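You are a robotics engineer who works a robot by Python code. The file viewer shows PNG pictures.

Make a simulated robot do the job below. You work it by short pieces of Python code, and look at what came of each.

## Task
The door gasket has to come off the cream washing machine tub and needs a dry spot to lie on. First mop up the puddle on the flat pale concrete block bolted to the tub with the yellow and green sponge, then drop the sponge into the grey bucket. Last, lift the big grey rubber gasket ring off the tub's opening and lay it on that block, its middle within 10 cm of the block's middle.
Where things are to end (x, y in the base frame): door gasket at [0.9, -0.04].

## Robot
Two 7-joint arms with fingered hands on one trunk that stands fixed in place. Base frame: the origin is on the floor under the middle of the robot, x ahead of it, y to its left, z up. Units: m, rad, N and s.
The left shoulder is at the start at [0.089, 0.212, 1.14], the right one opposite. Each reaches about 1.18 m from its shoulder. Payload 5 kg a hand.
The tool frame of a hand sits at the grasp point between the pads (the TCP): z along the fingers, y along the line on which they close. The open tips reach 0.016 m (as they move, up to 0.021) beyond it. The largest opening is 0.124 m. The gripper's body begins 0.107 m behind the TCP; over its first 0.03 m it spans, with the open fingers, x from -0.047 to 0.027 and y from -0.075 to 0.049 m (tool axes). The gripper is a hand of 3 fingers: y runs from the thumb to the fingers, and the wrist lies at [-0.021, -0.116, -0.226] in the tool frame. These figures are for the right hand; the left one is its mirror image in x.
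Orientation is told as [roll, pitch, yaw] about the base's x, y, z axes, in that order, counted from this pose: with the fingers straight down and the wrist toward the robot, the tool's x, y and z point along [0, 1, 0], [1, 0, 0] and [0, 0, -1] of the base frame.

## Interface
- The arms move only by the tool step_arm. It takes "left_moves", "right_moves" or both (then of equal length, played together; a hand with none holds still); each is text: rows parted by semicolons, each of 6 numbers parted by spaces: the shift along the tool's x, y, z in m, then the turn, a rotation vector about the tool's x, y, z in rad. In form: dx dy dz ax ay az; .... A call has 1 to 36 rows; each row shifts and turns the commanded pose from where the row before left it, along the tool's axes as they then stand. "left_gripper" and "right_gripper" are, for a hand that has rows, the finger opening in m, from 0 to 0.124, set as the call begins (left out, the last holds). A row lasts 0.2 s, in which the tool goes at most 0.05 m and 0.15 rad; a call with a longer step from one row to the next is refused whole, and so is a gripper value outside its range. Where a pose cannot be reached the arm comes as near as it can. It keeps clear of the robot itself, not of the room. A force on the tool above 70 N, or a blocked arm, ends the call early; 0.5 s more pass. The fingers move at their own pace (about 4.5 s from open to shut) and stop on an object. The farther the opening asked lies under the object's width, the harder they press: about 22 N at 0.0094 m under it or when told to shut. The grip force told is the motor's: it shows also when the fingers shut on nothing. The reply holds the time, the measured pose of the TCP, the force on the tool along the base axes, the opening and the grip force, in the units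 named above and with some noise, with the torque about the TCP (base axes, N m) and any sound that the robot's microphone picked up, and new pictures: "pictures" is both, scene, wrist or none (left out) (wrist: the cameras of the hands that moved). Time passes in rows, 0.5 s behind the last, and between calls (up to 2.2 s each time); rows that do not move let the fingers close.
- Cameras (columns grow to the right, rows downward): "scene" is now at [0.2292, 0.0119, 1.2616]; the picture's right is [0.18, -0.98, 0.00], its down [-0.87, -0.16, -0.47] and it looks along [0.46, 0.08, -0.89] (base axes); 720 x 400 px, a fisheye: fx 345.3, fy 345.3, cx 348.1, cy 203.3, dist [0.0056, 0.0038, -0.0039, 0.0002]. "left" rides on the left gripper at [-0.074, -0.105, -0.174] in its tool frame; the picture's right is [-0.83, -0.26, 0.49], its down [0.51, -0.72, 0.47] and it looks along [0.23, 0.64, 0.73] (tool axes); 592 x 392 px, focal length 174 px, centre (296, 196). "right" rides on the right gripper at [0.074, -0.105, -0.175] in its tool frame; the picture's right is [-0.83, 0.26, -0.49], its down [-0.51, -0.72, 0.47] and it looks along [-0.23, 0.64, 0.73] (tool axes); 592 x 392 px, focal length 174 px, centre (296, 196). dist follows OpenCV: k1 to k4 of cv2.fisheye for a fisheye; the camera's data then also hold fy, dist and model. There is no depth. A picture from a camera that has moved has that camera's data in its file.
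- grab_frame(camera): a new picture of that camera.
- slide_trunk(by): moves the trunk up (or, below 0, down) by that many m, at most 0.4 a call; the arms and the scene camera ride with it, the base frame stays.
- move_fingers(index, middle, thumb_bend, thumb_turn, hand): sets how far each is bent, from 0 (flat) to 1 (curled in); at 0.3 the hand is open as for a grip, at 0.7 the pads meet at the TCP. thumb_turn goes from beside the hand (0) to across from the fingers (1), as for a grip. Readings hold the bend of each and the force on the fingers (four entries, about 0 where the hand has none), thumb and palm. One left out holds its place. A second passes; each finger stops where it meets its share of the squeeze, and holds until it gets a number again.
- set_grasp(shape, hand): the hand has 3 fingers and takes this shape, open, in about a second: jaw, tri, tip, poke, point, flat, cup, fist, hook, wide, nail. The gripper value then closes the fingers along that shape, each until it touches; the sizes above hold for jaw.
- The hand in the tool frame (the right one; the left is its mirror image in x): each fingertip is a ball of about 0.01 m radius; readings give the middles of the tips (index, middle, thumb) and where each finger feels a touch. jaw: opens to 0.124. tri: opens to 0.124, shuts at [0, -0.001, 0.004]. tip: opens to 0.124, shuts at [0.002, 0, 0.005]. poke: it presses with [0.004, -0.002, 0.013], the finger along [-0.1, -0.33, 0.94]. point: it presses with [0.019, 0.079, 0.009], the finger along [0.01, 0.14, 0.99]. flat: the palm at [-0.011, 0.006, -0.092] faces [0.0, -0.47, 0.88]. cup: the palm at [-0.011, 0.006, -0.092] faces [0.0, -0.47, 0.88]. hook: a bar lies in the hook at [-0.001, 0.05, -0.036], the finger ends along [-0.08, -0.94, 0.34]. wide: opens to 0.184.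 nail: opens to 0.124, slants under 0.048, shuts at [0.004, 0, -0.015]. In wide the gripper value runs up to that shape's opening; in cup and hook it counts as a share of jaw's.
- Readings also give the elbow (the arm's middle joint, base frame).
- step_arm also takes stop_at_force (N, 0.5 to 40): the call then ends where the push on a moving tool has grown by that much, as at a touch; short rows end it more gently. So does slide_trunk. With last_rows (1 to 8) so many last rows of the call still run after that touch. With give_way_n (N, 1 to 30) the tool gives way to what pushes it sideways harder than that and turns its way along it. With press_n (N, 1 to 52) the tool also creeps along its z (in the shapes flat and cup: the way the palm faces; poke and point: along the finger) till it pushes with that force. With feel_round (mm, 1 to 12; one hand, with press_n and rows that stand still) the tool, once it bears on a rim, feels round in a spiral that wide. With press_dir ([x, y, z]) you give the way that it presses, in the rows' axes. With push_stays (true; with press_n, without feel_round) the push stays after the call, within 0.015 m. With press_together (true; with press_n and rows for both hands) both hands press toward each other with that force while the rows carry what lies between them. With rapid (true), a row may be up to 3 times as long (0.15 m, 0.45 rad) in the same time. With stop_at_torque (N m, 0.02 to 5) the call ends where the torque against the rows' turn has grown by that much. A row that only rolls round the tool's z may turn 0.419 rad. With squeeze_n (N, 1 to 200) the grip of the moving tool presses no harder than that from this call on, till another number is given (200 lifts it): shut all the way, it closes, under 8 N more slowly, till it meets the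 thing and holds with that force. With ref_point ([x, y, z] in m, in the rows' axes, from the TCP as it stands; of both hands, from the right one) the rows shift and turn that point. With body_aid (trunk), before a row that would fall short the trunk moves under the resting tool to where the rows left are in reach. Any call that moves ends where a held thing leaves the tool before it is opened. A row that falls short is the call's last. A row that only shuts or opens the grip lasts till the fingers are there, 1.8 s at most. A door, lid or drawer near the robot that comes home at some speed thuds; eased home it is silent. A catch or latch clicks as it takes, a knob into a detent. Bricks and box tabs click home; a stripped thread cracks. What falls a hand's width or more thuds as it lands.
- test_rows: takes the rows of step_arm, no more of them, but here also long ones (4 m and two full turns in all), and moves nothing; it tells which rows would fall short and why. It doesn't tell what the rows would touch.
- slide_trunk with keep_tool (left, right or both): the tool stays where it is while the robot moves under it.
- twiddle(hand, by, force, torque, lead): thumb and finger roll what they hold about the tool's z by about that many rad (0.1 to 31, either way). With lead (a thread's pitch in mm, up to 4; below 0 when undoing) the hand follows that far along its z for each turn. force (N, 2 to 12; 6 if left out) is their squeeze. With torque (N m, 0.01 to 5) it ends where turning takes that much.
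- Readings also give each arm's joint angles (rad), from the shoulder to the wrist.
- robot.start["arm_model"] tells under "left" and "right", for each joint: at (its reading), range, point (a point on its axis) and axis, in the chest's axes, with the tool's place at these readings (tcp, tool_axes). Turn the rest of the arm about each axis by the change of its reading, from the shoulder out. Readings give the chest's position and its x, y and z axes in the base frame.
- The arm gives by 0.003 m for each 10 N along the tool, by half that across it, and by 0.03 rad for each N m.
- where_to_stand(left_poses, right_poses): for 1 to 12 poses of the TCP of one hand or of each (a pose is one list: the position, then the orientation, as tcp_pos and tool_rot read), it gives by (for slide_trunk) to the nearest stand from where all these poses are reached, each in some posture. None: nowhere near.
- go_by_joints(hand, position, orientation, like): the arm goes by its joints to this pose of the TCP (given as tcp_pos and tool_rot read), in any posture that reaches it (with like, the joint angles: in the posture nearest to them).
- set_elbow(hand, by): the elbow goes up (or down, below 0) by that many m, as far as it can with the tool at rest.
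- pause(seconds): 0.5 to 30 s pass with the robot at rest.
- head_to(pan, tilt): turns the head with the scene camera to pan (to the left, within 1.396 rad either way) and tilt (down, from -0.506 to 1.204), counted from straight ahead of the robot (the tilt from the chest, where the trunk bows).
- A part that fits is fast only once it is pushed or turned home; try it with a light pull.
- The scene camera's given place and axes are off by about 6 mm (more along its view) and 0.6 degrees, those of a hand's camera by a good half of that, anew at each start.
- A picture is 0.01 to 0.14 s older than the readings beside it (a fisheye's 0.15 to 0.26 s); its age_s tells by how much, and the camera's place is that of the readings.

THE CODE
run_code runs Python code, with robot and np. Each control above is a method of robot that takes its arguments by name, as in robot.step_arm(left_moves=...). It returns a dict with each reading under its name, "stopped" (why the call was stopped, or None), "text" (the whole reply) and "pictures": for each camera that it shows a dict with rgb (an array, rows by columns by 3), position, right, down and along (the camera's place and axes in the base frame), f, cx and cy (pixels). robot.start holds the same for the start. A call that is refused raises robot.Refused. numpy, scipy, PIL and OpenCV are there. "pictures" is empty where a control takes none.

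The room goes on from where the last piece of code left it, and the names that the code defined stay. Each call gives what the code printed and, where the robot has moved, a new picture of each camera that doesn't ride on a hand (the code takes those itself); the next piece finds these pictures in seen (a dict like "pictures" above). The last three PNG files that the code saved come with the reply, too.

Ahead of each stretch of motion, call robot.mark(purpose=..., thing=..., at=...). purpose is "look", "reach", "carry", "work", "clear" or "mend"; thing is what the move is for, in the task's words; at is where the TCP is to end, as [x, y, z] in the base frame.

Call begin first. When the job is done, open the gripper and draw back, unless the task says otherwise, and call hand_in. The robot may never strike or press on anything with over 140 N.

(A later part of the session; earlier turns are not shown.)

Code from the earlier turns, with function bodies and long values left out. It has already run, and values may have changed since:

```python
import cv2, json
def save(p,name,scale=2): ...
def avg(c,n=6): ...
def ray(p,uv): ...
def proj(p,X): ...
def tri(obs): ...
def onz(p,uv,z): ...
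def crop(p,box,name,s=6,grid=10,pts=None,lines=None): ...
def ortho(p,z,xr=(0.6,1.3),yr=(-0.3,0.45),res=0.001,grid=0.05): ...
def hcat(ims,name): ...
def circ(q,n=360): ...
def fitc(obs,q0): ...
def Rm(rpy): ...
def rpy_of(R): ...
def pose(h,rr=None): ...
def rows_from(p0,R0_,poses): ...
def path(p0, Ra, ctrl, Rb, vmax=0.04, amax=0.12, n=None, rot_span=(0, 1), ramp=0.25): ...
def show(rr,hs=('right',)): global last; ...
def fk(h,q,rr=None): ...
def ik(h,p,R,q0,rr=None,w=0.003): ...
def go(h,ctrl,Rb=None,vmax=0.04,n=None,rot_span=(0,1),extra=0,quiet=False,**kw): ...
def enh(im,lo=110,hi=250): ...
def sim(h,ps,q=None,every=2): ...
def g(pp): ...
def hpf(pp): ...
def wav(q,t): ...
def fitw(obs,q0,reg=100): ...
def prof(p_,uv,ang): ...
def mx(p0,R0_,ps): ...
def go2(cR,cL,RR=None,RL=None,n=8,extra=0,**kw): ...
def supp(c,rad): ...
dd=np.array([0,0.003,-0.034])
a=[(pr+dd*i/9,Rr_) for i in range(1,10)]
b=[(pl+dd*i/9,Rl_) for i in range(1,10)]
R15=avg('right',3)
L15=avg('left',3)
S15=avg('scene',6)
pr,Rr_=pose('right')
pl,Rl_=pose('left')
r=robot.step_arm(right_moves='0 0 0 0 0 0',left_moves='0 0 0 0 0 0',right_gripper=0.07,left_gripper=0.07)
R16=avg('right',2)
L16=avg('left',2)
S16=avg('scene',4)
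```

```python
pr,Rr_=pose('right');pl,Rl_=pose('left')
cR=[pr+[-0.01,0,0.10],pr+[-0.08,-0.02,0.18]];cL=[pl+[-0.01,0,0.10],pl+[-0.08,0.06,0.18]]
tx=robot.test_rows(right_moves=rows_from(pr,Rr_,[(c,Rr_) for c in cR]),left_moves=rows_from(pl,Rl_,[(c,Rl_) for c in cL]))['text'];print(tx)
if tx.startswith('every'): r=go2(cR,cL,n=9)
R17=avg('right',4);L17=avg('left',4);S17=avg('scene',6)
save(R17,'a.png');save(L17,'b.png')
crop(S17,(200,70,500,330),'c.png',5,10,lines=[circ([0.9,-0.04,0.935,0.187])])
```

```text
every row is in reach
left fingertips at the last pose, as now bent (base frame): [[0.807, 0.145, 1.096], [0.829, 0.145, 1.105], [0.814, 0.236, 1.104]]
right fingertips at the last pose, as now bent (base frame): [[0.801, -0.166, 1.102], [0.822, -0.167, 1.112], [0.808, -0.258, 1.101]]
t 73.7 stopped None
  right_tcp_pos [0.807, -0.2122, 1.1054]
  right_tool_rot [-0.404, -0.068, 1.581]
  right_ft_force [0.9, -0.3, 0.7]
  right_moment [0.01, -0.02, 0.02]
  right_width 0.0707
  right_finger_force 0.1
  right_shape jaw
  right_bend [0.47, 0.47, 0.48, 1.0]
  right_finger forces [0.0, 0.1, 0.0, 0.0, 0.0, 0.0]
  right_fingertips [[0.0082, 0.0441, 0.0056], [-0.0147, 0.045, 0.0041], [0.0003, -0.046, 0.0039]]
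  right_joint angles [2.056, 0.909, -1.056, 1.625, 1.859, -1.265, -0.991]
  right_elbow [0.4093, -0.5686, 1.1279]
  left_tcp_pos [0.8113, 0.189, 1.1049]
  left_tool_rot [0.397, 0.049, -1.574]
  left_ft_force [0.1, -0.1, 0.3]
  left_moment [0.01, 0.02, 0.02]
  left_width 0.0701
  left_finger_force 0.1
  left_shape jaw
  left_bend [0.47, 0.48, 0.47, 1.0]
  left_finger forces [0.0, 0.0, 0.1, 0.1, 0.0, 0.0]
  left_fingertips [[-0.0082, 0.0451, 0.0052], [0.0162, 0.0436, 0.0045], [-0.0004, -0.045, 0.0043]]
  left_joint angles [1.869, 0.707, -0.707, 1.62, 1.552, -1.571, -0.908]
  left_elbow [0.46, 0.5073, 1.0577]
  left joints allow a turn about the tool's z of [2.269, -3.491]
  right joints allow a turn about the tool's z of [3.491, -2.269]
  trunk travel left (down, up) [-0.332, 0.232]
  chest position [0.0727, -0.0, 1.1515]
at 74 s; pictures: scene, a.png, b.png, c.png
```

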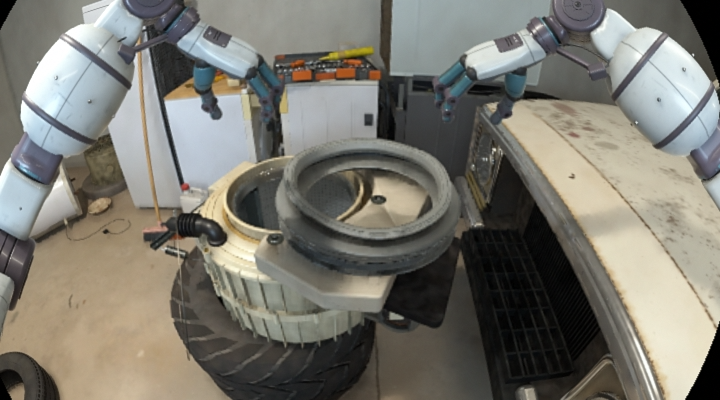

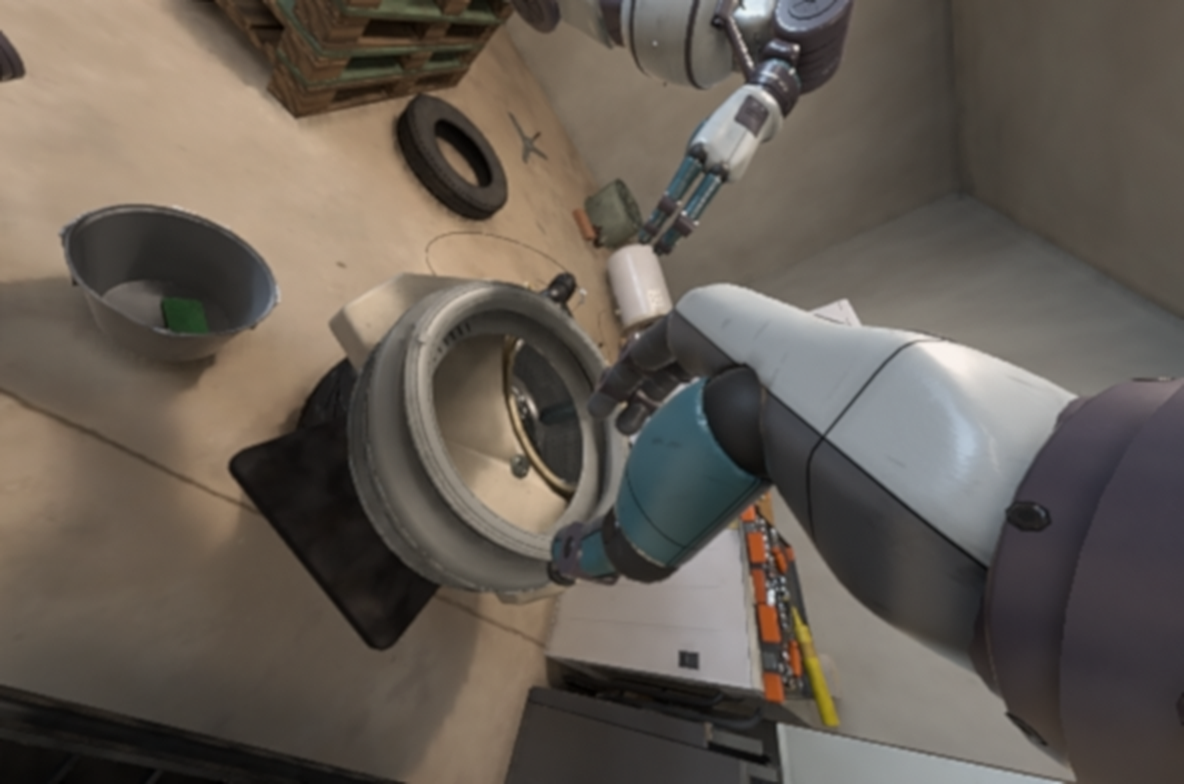

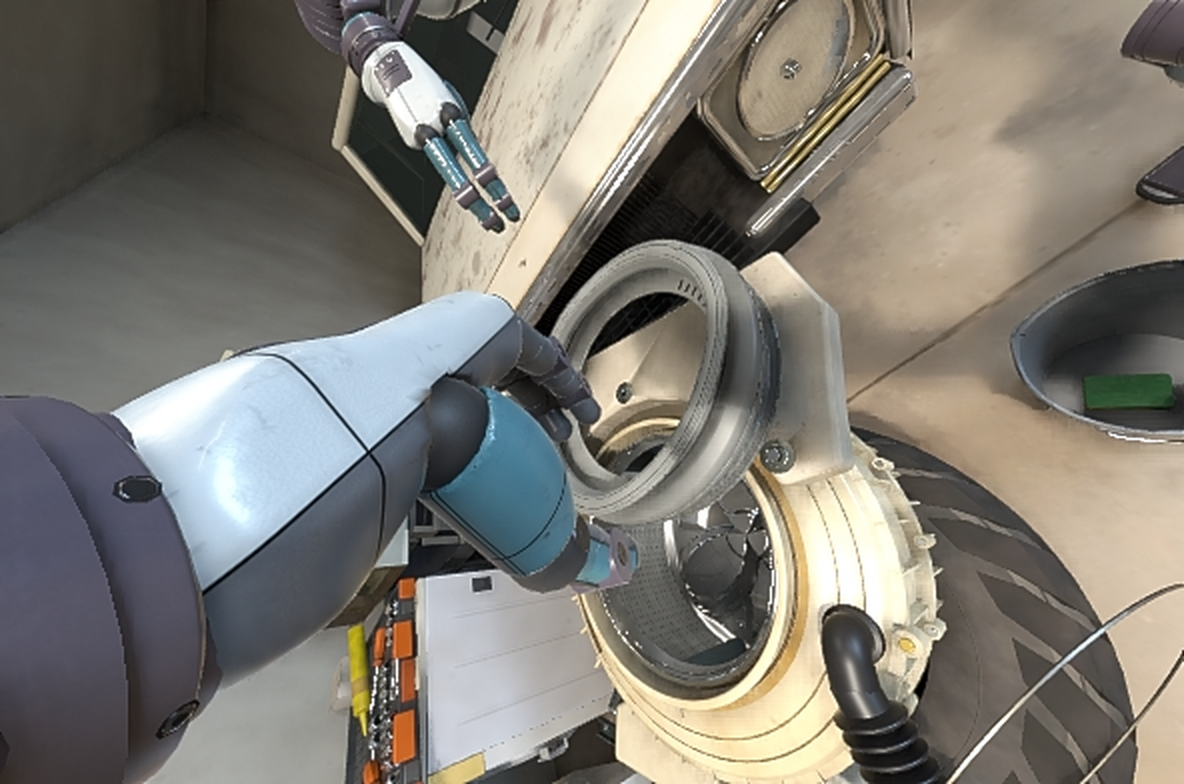

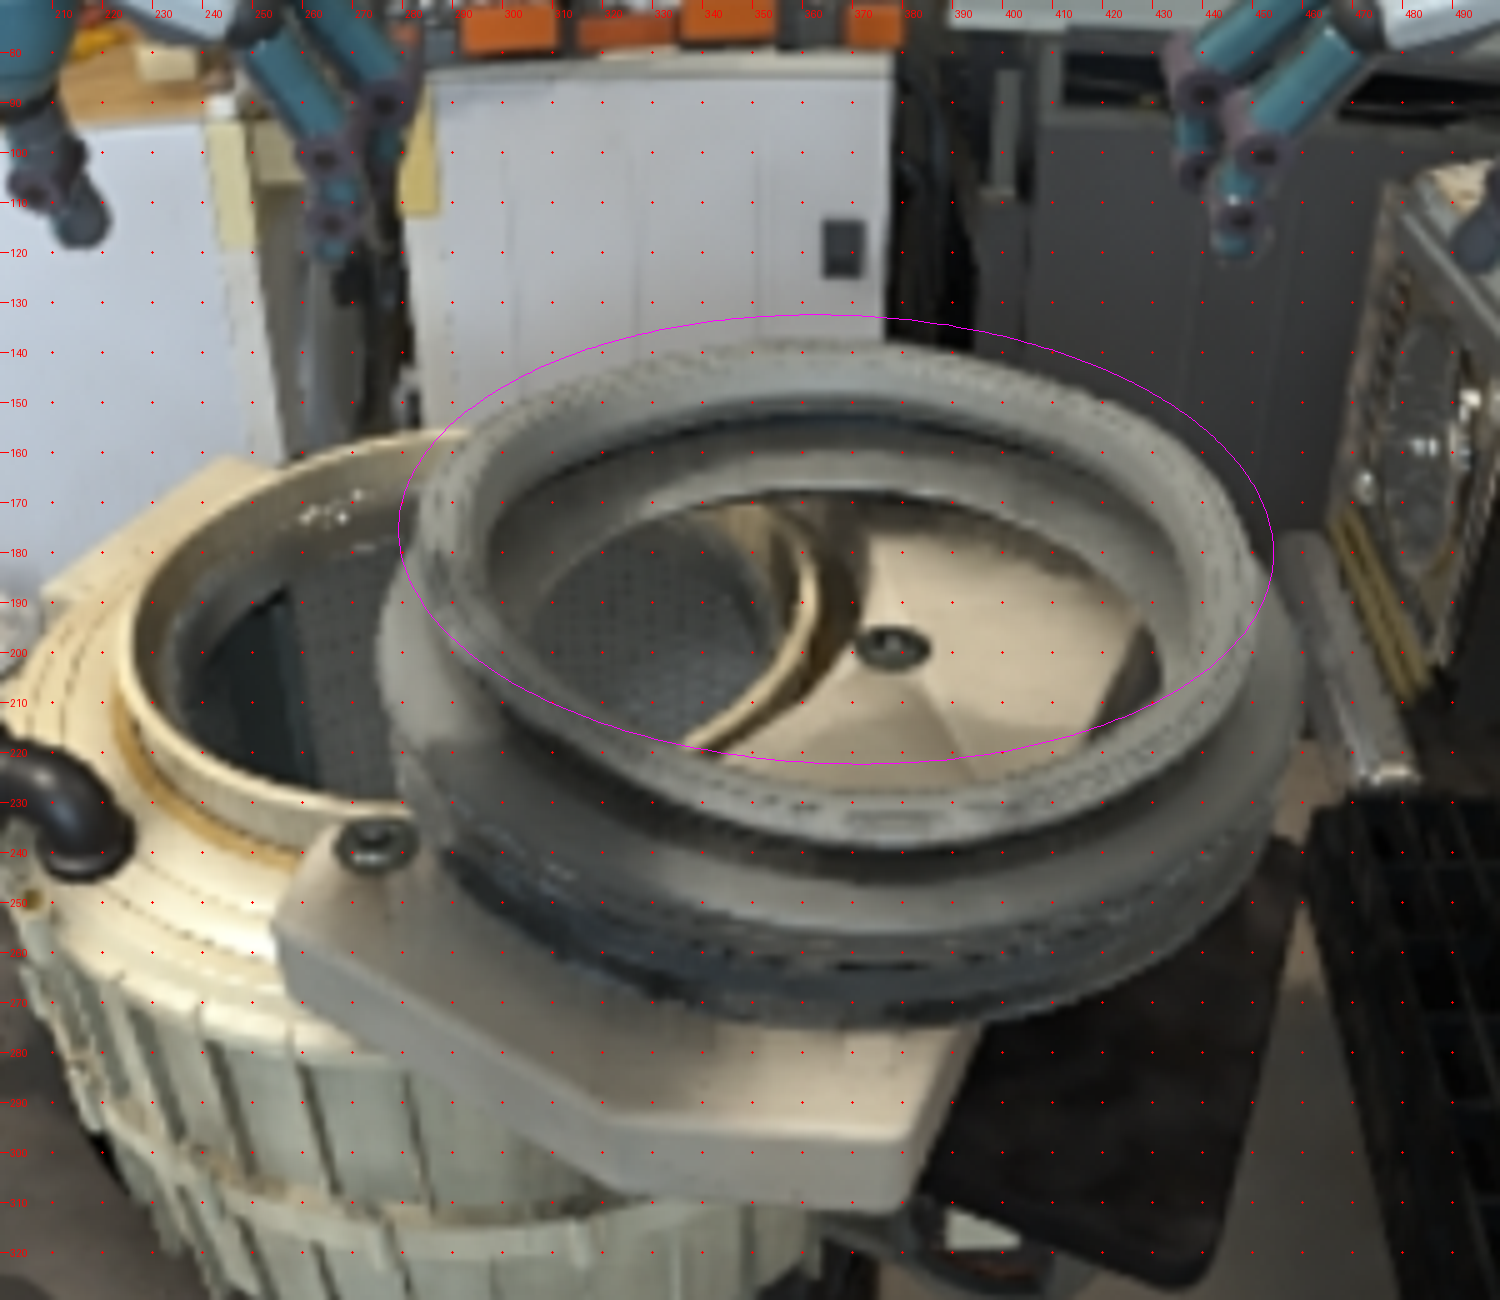

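```python
ob=[(S17,[(365,137.5),(330,141),(300,152),(284,170),(286,192),(305,214),(335,232),(375,239.5),(410,233),(438,216),(450,195),(444,170),(425,152),(395,141)]),
(R17,[(240,141),(215,153),(203,180),(205,215),(222,250),(250,273),(272,280),(270,148),(295,170)]),
(L17,[(330,119),(305,129),(282,152),(355,130),(364,160),(358,195),(340,230),(315,253),(295,258)])]
qf,e=fitc(ob,[0.89,-0.04,0.92,0.185,0.01,0.01]);print(qf,e,'off by',np.hypot(qf[0]-0.9,qf[1]+0.04))
r=robot.pause(seconds=2);print(r.get('heard'))
S18=avg('scene',6)
def gray(p_,b): return p_['rgb'][b[1]:b[3],b[0]:b[2]].mean(2)
for b in [(330,225,450,280),(330,132,430,165)]:
    print(cv2.phaseCorrelate(gray(S17,b),gray(S18,b)),np.abs(gray(S17,b)-gray(S18,b)).mean())
```

```text
[ 0.8848 -0.0365  0.9245  0.1835  0.0207 -0.0423] 2.810263631392377 off by 0.015640358993686855
None
((-0.0050392151576801325, 0.007540400032613803), 0.9864560273361002) 1.002979797979798
((-0.13510341201276077, 0.033179518539128594), 0.9706683688954749) 2.425858585858586
at 76 s; pictures: scene
```

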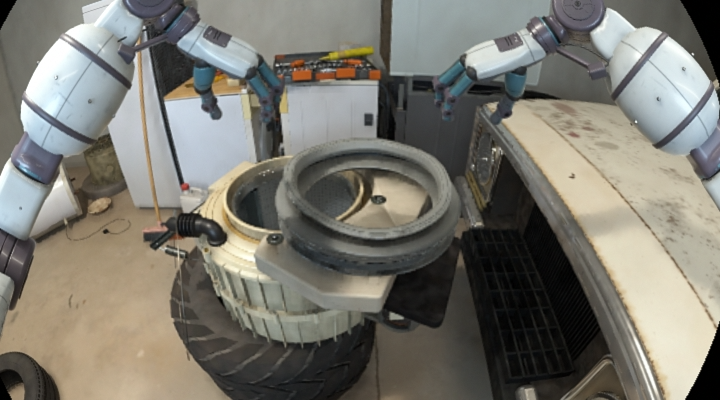

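Request:
hand_in()

```text
Handed in.
```

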